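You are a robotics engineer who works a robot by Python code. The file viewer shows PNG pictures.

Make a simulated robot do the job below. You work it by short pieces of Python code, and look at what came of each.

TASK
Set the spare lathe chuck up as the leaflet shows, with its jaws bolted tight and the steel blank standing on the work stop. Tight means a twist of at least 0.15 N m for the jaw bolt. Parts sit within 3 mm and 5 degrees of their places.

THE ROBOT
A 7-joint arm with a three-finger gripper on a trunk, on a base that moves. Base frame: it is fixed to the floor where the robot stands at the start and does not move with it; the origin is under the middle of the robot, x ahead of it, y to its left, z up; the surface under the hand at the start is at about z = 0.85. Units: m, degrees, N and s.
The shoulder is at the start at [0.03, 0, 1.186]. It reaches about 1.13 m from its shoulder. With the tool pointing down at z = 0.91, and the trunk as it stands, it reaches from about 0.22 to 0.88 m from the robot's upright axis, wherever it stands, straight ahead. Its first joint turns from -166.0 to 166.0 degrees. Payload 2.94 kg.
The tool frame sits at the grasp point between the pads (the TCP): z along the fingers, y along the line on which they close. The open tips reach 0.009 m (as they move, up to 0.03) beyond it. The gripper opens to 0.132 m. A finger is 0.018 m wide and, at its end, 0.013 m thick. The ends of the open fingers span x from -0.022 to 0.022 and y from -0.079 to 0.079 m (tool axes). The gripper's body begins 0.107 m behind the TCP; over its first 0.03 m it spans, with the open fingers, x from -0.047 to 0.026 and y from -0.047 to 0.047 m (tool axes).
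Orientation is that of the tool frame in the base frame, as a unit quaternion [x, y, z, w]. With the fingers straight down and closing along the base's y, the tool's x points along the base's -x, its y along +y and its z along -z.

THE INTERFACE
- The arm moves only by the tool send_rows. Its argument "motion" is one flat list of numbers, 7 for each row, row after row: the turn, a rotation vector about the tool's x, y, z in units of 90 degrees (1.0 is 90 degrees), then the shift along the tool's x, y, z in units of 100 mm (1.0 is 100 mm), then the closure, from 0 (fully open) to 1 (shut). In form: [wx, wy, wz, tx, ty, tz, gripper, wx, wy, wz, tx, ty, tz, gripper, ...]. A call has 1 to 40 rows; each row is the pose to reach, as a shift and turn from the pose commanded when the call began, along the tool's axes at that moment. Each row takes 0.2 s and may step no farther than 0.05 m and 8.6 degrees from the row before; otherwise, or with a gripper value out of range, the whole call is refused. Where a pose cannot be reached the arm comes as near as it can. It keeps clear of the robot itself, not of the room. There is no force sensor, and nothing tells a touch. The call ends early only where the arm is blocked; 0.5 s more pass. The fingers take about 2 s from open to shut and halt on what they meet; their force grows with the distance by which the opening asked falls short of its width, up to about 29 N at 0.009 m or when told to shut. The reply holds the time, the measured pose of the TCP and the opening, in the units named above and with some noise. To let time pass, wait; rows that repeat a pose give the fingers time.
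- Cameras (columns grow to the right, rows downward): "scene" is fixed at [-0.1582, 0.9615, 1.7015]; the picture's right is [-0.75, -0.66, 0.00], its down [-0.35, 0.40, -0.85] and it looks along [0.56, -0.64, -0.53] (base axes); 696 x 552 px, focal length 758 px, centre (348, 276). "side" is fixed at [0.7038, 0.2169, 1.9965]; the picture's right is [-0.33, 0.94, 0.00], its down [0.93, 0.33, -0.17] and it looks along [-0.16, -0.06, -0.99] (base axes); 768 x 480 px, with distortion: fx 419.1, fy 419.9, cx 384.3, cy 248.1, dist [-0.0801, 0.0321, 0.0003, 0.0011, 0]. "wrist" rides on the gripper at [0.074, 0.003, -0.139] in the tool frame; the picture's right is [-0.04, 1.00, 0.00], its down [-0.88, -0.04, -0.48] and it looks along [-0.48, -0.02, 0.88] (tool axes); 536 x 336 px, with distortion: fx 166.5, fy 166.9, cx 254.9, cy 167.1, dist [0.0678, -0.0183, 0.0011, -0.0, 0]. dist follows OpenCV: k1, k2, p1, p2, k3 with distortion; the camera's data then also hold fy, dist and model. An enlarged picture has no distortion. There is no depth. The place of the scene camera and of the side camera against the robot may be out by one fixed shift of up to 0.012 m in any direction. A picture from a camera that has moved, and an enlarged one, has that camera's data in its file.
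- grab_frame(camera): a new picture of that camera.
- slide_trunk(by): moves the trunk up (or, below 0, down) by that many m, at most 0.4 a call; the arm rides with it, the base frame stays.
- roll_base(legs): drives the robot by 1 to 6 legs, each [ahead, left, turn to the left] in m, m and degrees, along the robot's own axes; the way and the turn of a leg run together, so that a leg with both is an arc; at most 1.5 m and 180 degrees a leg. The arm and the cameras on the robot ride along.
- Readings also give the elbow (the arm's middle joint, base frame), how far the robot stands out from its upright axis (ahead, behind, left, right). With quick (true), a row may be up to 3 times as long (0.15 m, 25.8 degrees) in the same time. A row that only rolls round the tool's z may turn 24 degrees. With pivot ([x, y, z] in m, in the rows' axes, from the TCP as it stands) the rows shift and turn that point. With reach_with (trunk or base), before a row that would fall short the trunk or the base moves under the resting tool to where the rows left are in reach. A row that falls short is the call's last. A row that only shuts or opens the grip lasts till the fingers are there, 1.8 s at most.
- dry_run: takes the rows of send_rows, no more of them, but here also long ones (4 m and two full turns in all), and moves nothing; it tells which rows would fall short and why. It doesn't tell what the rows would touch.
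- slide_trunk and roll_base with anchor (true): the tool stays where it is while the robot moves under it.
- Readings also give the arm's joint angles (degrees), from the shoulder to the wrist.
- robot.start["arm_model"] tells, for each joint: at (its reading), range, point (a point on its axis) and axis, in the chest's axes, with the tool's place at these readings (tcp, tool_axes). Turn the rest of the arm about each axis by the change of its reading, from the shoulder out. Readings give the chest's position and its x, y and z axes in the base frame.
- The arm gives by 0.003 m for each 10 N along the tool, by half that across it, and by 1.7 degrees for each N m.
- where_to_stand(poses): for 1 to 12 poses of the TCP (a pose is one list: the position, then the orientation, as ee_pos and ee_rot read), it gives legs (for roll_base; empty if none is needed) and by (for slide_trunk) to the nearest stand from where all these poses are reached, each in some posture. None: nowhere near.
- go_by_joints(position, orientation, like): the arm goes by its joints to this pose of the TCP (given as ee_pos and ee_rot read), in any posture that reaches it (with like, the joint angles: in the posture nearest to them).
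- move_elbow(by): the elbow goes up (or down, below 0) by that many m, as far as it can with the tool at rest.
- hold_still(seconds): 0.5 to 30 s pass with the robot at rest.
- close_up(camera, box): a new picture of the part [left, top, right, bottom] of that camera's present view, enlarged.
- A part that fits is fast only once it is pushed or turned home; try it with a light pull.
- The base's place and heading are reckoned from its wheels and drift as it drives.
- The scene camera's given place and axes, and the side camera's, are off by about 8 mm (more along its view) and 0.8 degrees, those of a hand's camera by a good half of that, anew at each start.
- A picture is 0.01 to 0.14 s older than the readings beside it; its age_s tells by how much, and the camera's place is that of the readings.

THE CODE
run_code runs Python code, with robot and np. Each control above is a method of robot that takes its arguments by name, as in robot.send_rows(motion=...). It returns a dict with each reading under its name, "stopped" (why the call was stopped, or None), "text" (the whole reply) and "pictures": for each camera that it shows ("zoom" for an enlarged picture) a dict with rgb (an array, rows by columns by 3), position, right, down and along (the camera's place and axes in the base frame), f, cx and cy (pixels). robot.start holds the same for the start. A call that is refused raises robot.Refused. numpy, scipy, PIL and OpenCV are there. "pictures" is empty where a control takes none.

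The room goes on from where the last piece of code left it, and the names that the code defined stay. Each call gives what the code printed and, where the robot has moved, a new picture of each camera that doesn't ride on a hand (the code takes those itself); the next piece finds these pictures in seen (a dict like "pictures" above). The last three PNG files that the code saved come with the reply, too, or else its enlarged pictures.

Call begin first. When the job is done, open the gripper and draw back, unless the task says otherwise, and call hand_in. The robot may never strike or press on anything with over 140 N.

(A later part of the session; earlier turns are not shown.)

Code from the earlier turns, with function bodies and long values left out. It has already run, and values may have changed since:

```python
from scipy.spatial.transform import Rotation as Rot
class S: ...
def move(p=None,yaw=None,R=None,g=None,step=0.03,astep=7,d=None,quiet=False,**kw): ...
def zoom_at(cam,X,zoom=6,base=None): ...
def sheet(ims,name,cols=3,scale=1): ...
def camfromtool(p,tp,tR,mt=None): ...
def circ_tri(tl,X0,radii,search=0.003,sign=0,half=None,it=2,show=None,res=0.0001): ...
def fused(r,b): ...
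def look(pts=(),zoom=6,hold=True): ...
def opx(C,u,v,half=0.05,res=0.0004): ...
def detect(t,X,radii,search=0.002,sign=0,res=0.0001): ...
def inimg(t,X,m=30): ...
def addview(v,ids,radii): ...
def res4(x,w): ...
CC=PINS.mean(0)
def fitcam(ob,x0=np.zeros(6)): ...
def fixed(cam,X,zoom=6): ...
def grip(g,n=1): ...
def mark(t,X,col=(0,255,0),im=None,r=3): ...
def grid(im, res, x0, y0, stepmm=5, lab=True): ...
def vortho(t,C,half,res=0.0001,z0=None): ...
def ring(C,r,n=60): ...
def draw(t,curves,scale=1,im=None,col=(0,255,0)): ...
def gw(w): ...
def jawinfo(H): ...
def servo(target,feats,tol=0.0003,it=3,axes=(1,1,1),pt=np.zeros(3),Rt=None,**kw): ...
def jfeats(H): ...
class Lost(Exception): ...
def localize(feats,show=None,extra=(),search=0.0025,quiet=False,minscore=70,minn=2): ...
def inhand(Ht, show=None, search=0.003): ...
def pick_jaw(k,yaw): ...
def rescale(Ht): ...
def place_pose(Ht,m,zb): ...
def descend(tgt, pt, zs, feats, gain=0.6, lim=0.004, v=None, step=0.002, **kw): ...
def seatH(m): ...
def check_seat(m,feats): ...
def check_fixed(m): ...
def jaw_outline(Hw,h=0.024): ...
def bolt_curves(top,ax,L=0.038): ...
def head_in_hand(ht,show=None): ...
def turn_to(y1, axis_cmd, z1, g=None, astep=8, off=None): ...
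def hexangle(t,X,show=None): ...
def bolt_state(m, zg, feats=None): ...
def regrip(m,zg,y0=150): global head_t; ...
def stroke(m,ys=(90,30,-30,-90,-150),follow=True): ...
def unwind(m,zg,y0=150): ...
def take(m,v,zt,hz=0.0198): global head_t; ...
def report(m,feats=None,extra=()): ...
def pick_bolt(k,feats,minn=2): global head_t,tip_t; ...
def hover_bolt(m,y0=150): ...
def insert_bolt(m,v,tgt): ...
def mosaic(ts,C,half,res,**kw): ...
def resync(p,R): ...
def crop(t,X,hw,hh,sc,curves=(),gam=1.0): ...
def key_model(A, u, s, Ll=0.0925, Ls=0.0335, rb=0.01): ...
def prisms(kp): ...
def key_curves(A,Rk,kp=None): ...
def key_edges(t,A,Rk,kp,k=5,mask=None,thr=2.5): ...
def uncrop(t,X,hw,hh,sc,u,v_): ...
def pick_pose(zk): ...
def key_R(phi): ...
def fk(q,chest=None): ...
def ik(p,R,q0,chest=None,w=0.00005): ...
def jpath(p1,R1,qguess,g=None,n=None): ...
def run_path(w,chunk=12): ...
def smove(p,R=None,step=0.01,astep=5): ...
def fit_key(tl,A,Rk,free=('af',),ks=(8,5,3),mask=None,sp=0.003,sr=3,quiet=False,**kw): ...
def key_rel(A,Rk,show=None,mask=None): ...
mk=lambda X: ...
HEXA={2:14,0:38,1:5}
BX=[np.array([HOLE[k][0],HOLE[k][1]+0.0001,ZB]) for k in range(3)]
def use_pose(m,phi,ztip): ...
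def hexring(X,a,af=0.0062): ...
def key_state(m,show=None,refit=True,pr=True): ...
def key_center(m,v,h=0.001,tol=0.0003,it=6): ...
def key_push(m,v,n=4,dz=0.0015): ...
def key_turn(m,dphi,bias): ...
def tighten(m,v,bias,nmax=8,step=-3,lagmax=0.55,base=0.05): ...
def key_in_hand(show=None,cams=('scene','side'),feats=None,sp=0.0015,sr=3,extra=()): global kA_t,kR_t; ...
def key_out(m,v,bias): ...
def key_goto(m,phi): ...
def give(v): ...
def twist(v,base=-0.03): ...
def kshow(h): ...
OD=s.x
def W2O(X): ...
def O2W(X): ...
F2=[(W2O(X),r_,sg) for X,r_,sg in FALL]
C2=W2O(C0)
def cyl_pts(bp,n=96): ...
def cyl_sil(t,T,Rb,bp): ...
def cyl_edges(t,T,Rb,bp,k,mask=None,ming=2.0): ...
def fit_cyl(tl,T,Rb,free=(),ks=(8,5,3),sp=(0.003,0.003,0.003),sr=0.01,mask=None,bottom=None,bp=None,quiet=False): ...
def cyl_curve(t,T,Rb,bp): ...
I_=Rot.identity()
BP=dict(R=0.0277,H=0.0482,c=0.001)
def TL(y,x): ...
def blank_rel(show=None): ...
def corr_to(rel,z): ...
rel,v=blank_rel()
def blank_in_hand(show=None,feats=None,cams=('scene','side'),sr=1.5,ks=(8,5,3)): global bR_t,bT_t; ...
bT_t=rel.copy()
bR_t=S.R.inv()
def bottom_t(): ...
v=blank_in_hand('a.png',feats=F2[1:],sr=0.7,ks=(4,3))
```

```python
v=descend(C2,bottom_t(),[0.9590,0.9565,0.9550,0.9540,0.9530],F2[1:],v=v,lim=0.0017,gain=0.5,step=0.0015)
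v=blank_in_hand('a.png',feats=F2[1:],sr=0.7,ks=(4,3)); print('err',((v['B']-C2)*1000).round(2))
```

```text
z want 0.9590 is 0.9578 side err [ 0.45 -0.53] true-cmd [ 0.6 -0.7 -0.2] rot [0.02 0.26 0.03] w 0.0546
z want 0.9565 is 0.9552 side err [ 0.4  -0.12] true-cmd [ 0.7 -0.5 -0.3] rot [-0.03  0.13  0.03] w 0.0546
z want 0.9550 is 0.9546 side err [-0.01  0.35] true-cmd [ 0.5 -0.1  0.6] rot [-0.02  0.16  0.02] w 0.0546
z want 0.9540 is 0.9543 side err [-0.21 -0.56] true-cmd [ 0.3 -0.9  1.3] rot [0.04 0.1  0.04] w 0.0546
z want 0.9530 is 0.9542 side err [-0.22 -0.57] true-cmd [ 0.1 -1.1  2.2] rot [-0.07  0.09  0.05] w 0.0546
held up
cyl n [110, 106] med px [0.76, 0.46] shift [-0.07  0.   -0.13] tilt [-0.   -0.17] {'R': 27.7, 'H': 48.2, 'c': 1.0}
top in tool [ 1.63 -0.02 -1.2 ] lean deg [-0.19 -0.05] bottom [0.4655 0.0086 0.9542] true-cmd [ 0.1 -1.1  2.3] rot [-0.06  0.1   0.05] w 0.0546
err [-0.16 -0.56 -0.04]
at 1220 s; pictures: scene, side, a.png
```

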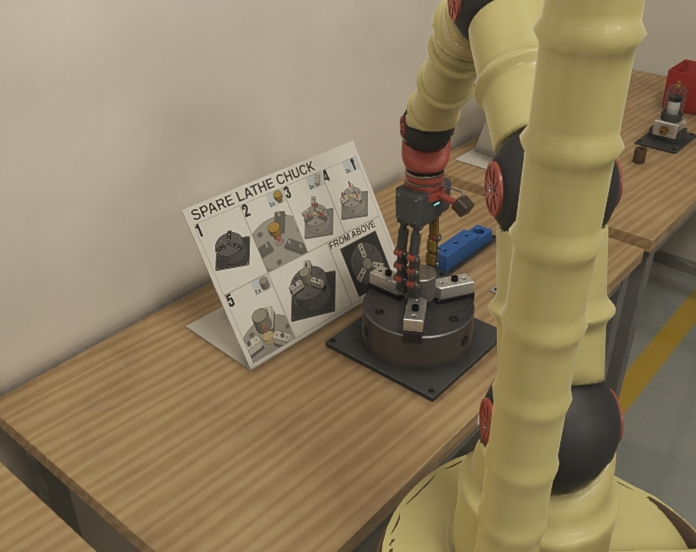

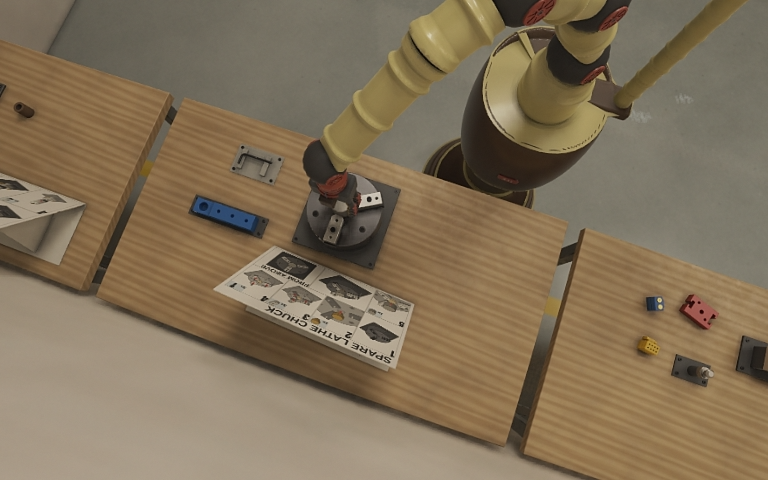

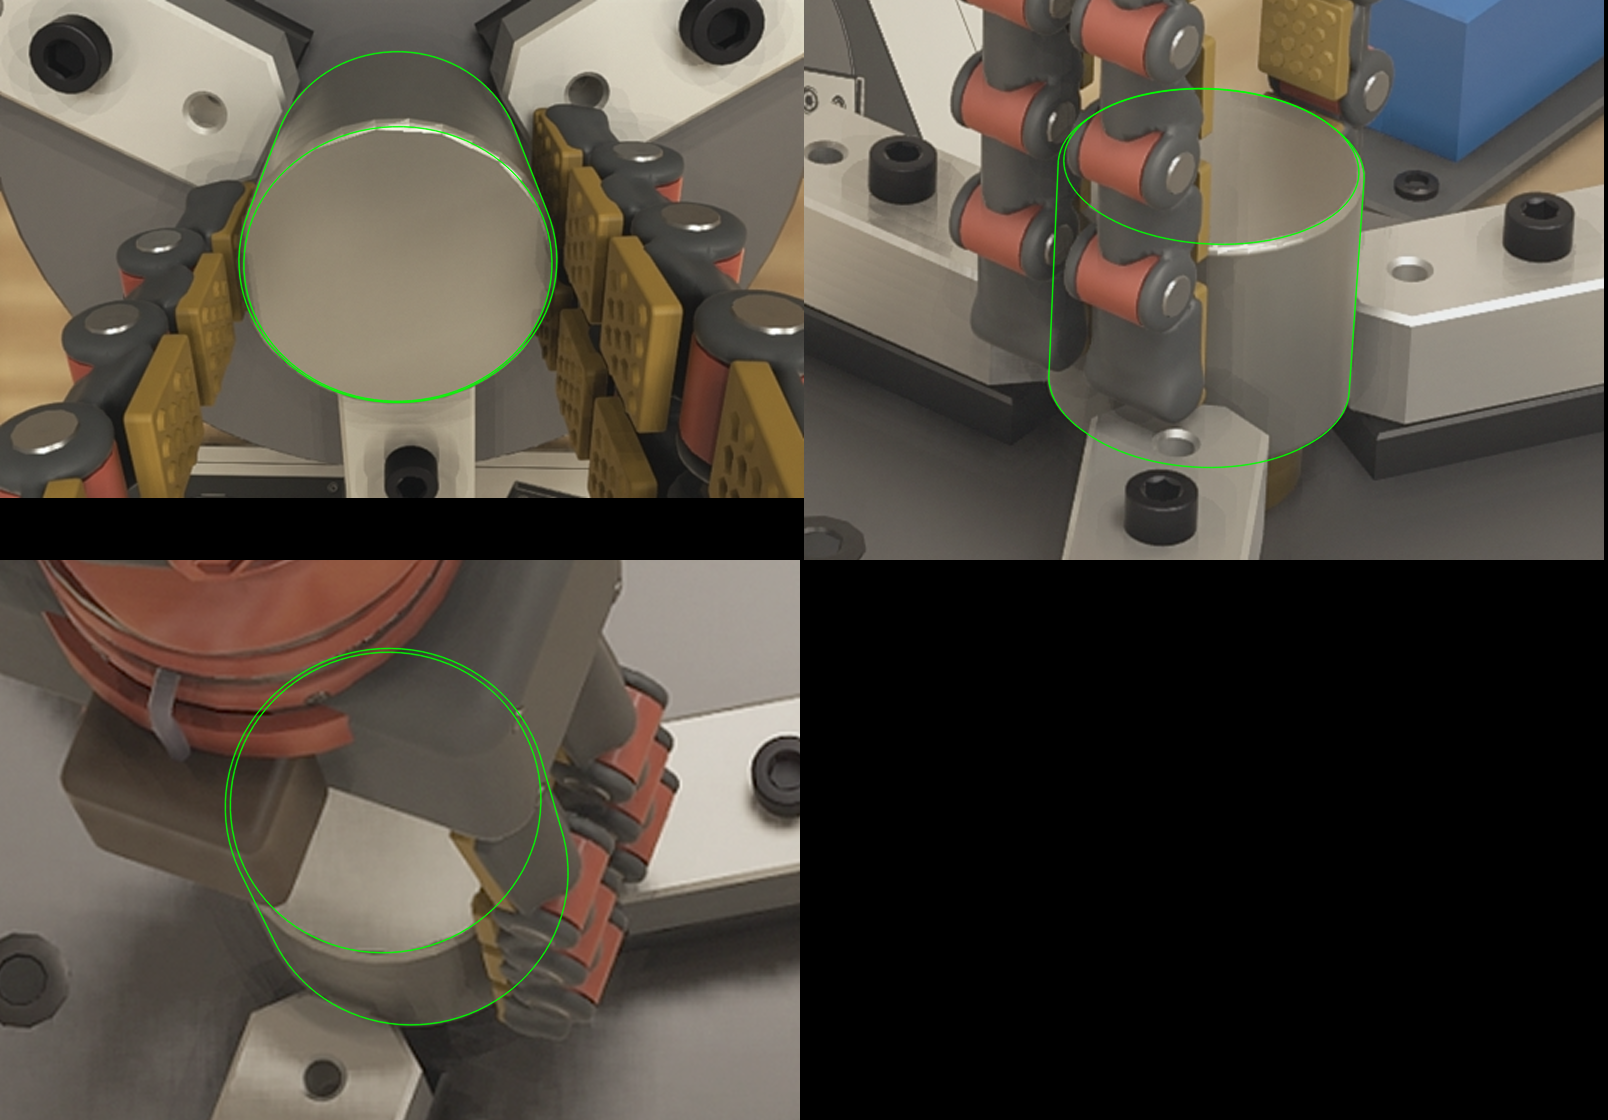

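```python
move(d=[0,-0.0003,0.0014],step=0.001,quiet=True)
grip(gw(0.061),3); grip(gw(0.072),3)
move(d=[0,0,0.04],step=0.005,quiet=True)
smove([C2[0]+0.02,C2[1],1.07],step=0.01)
v=localize(F2[1:]); tp,tR=v['T']
Tn=C2+[0,0,BP['H']]
t=camfromtool(zoom_at('wrist',Tn-[0,0,0.01],3.5,v['base']),tp,tR)
def fixo(c,X,zoom=6):
    f_=dict(fixed(c,O2W(X),zoom)); Rz=Rot.from_euler('z',OD[2],degrees=True); f_['position']=W2O(f_['position'])
    for k in ('right','down','along'): f_[k]=Rz.apply(f_[k])
    return f_
ts=fixo('scene',Tn-[0,0,0.02]); td=fixo('side',Tn-[0,0,0.02])
T,Rb,_=fit_cyl([t,ts],Tn,I_,sr=1,ks=(6,4,3)); print('blank top vs nominal mm',((T-Tn)*1000).round(2))
sheet([draw(t,(),1.5),crop(ts,Tn-[0,0,0.025],400,280,1.3,(),0.75),draw(t,cyl_curve(t,T,Rb,BP),1.5),crop(ts,Tn-[0,0,0.025],400,280,1.3,cyl_curve(ts,T,Rb,BP),0.75)],'a.png',cols=2)
```

```text
g 0.5378787878787878 w 0.0611 t 1222.1
g 0.4545454545454546 w 0.0717 t 1223.5
p [0.4852 0.0089 1.0689] err mm [-0.4829 -0.21   -1.1   ] yaw 0.00 rot err [0.11 0.34 0.  ] w 0.0717 J [41.7, 18.4, 23.2, 84.7, -0.1, 53.7, -41.4]
loc [0.4857 0.0091 1.0699] true-cmd [-0.01  0.   -0.12] rot [ 0.01  0.34 -0.02] keep [1 1 1 1 1 1 1 1 1] res px [1.1 1.4 0.5 0.1 0.6 0.9 0.6 0.2 0.3] vs reading [0.3 0.1 0. ]
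cyl n [99, 135] med px [0.47, 0.31] shift [-0.02 -0.58 -0.05] tilt [0.15 0.25] {'R': 27.7, 'H': 48.2, 'c': 1.0}
blank top vs nominal mm [-0.02 -0.58 -0.05]
at 1227 s; pictures: scene, side, a.png
```

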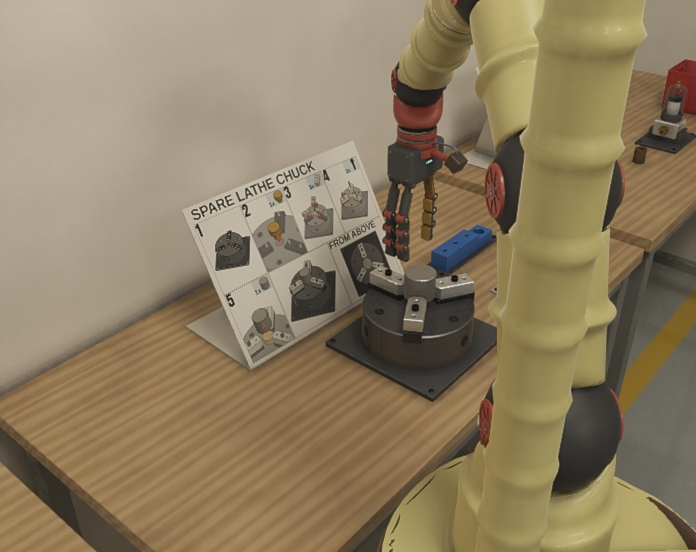

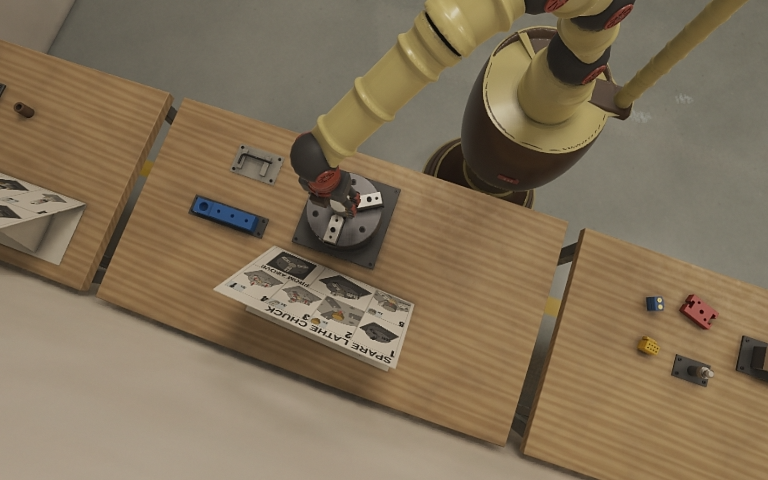

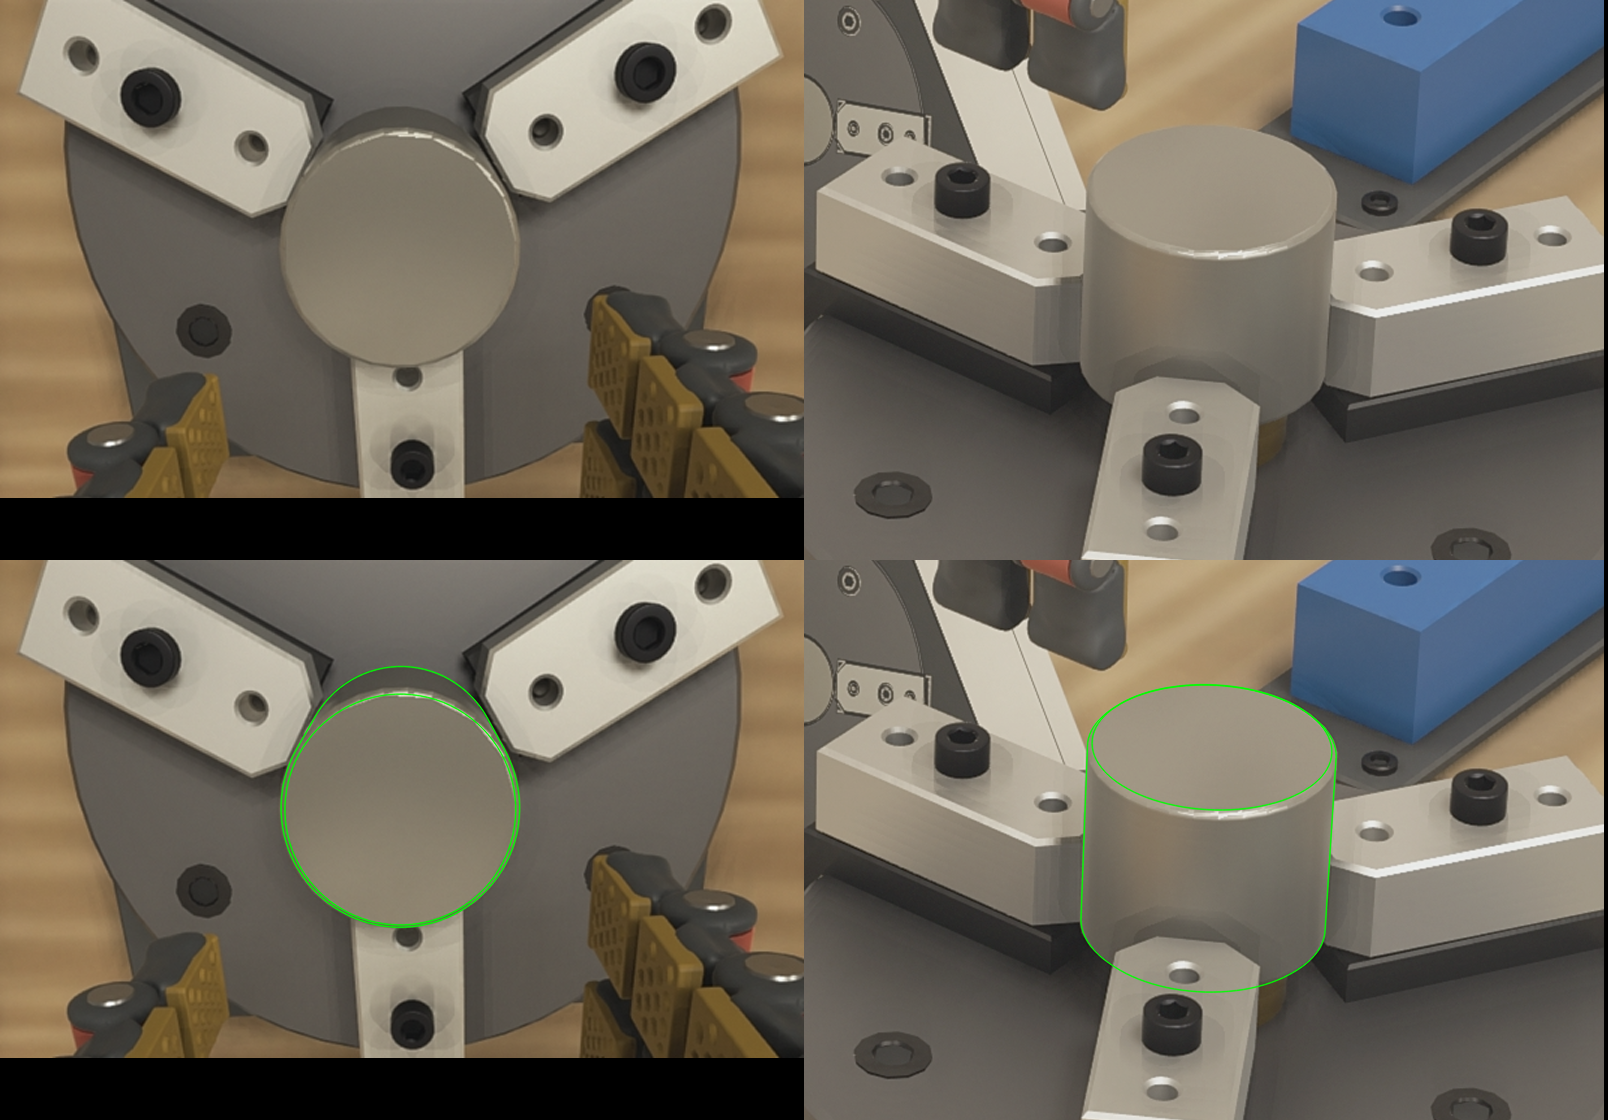

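```python
BX2=[W2O(X) for X in BX]
v=localize(F2[1:],extra=BX2,quiet=True); ims=[]
for m_,(X,t) in enumerate(zip(BX2,v['tiles'][-3:])):
    ims.append(crop(t,X,200,200,6,[ring(X,0.0064),hexring(X,HEXA[m_])],0.55))
smove([0.46,0.10,1.13],step=0.012)
smove([0.44,0.38,1.15],step=0.02); grip(0.0,4)
S.last=robot.hold_still(seconds=3)
for m_ in range(3): ims.append(crop(fixed('scene',BX[m_]),BX[m_],200,200,4.5,[hexring(BX[m_],HEXA[m_])],0.55))
sheet(ims,'b.png',cols=3)
n1=robot.grab_frame(camera='scene')['pictures']['scene']['rgb']; n2=robot.grab_frame(camera='side')['pictures']['side']['rgb']
sheet([robot.start['pictures']['scene']['rgb'],n1,robot.start['pictures']['side']['rgb'],n2],'a.png',cols=2)
a=fixed('side',np.r_[CC[:2],0.97],4)['rgb']; b=fixed('scene',np.r_[CC[:2],0.95],4)['rgb']; c=robot.close_up(camera='side',box=[205,235,425,375])['pictures']['zoom']['rgb']
sheet([a,b,c[::-1,::-1]],'c.png',cols=2)
```

```text
p [0.4595 0.1004 1.1282] err mm [-0.5  0.4 -1.8] yaw 0.00 rot err [0.11 0.34 0.  ] w 0.0717 J [36.2, 5.5, 23.4, 95.3, -0.1, 55.8, -35.9]
p [0.4404 0.3784 1.1508] err mm [ 0.4 -1.6  0.8] yaw 0.11 rot err [0.   0.11 0.11] w 0.0717 J [5.2, -10.9, 25.3, 111.7, 0.0, 53.7, -5.0]
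g 0.0 w 0.1313 t 1236.5
at 1240 s; pictures: scene, side, b.png, a.png, c.png
```

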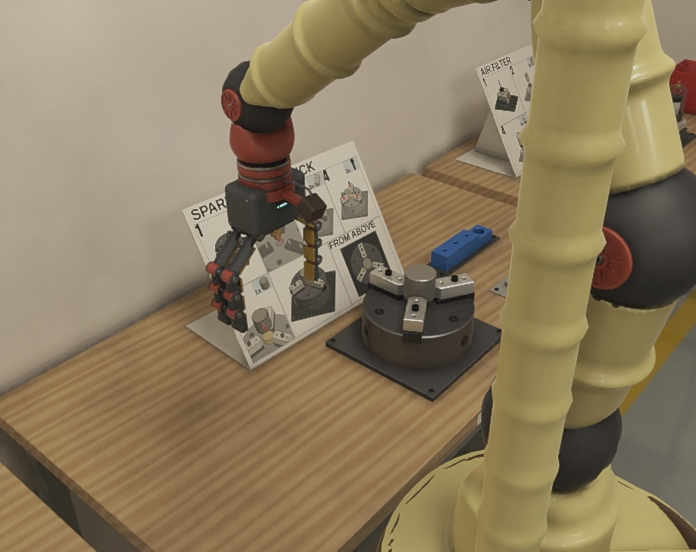

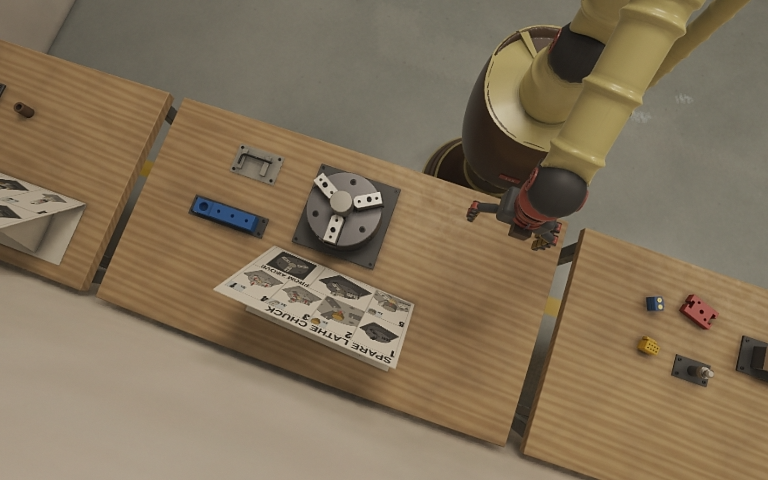

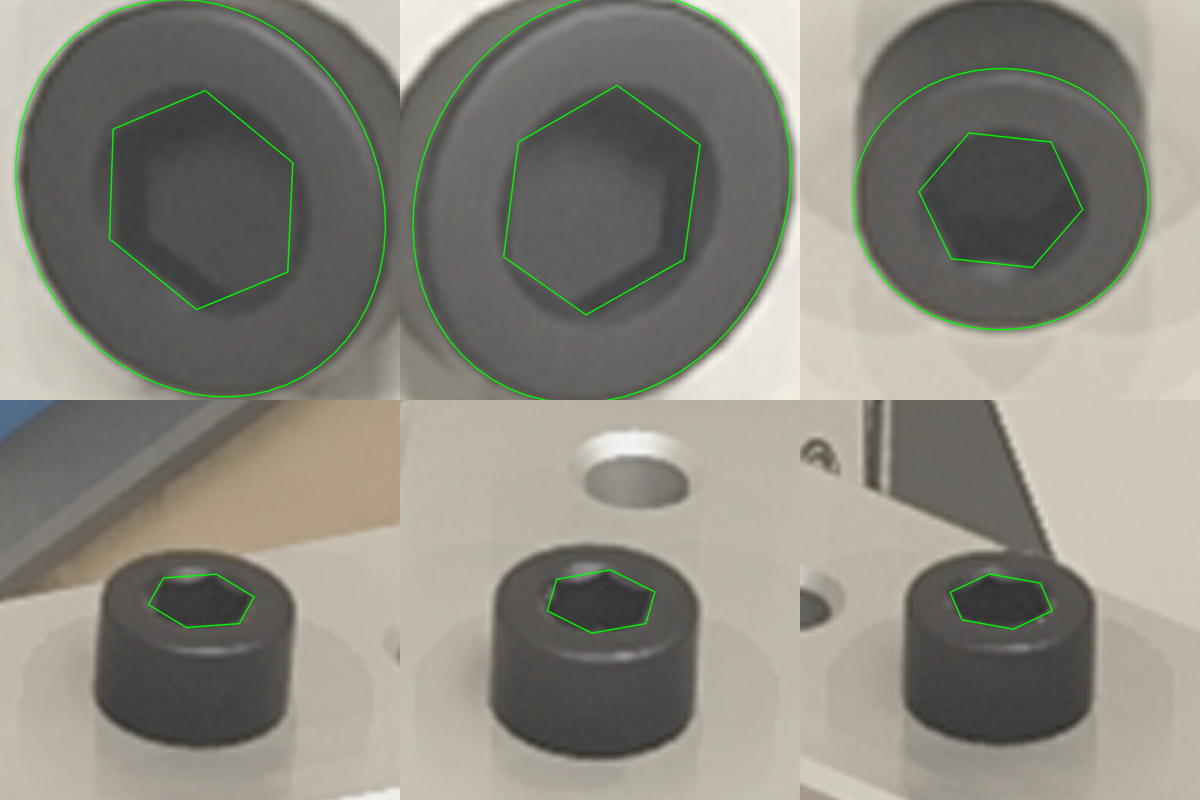

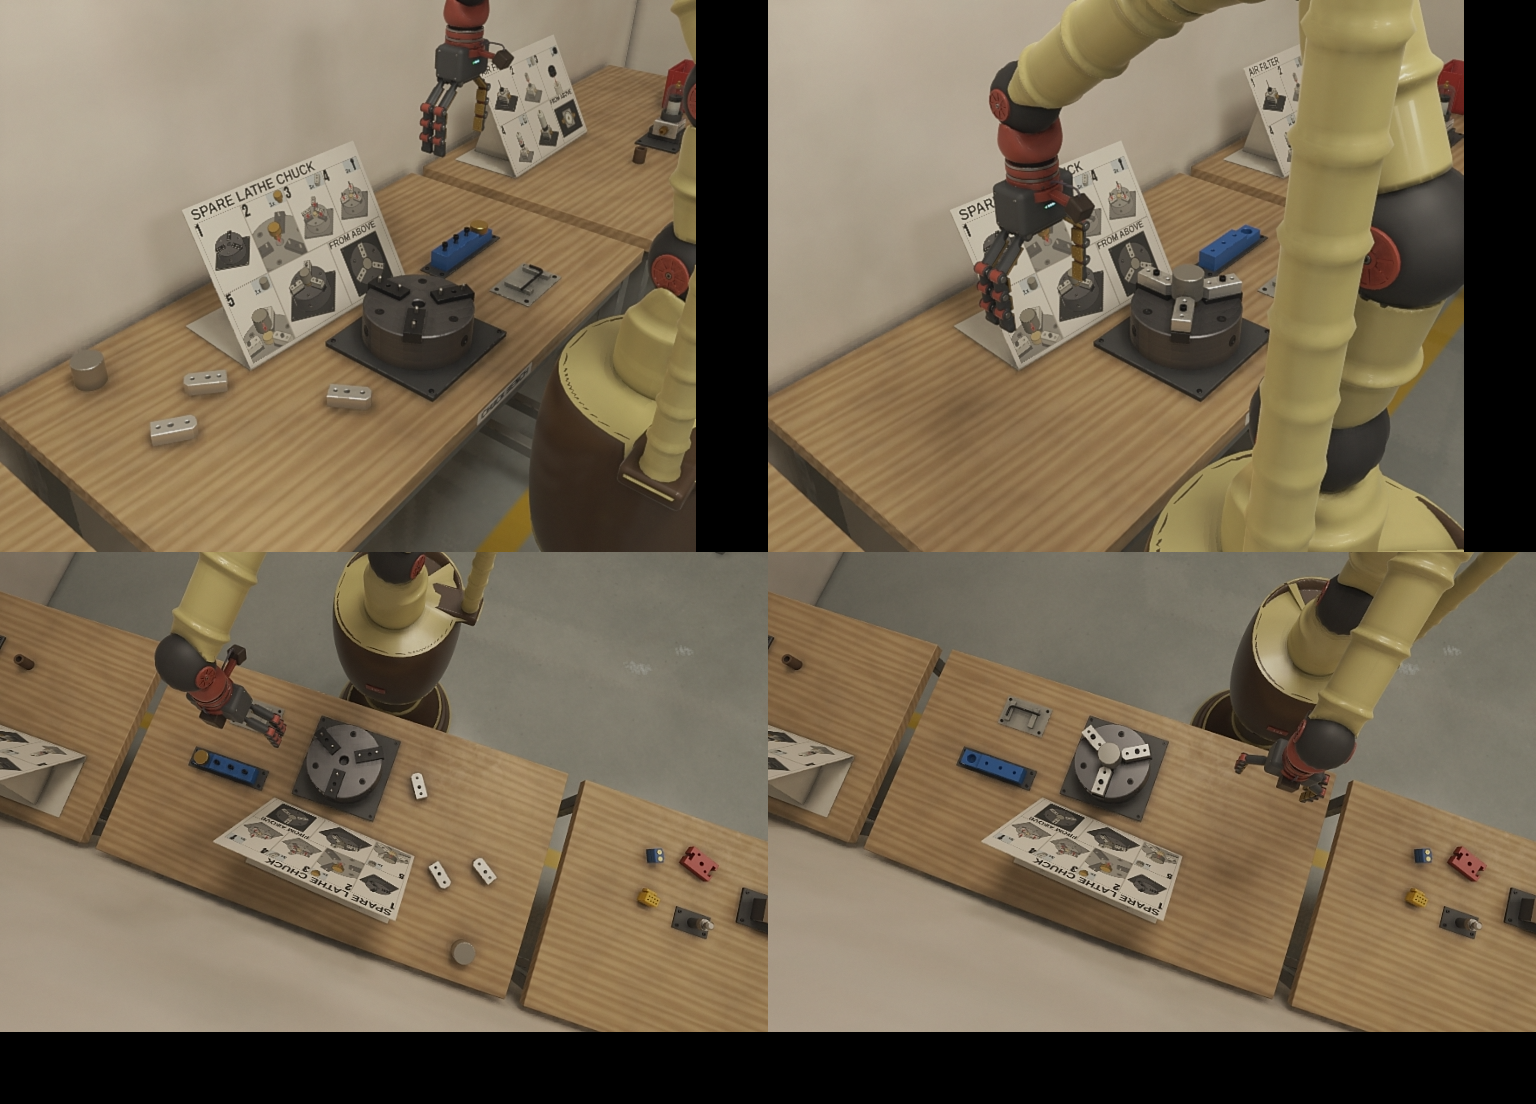

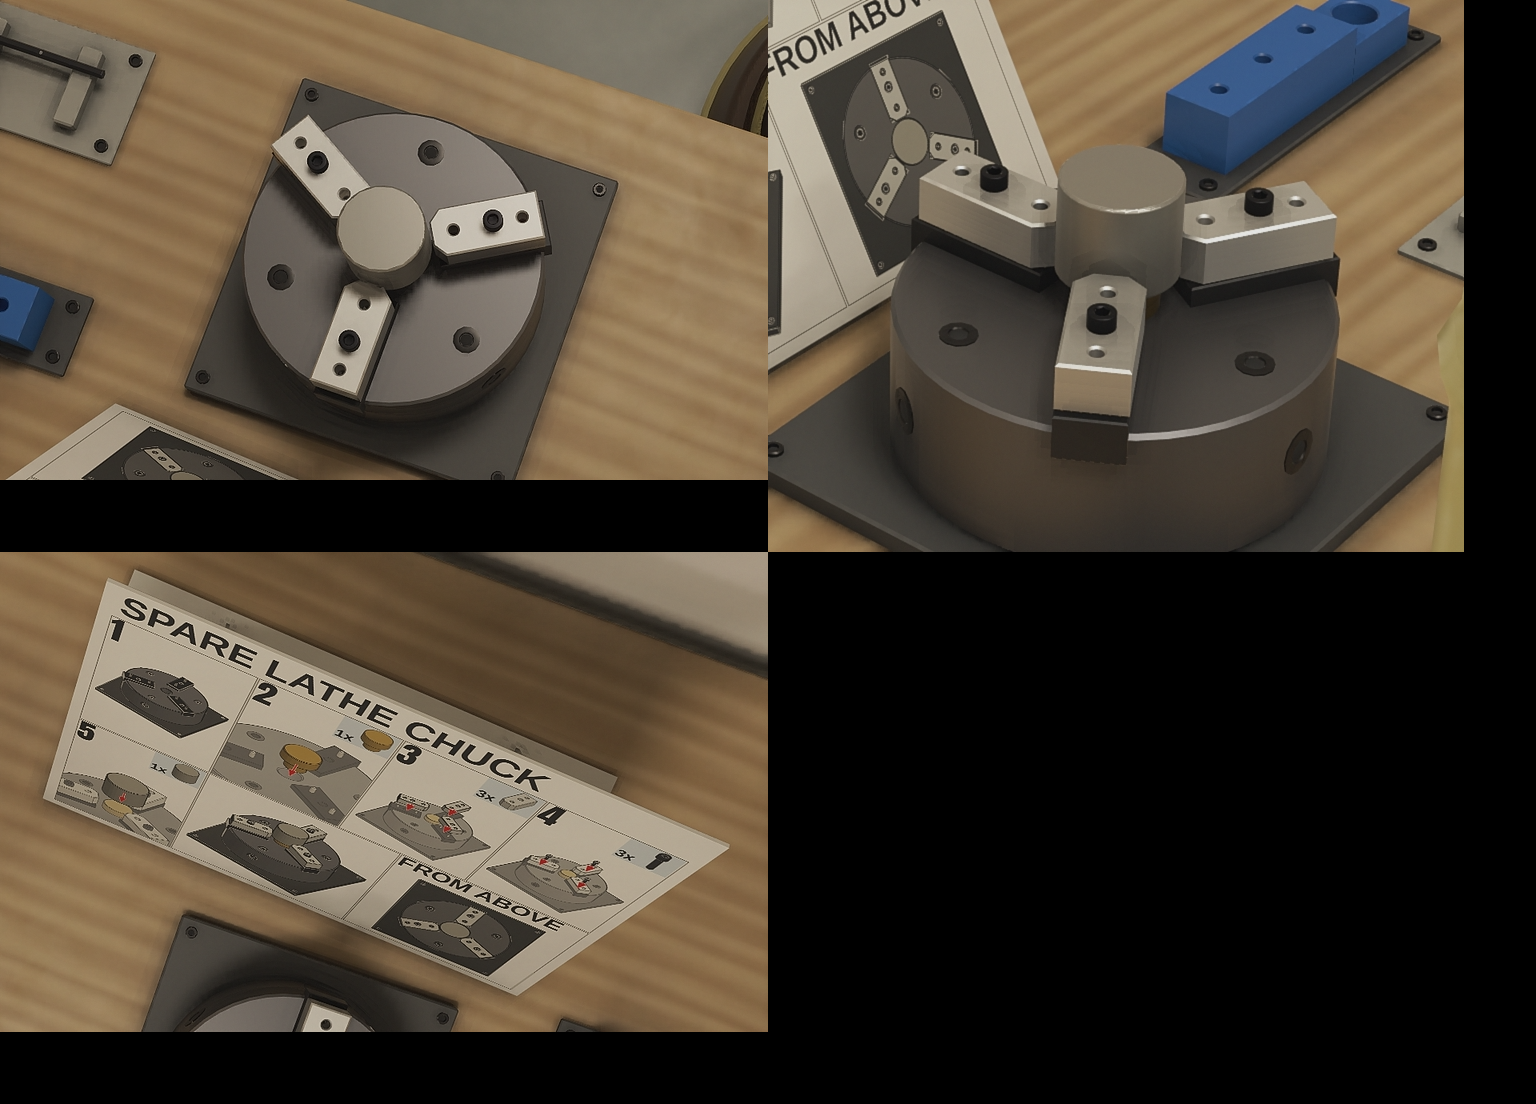

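Request:
hand_in()

```text
Handed in.
```

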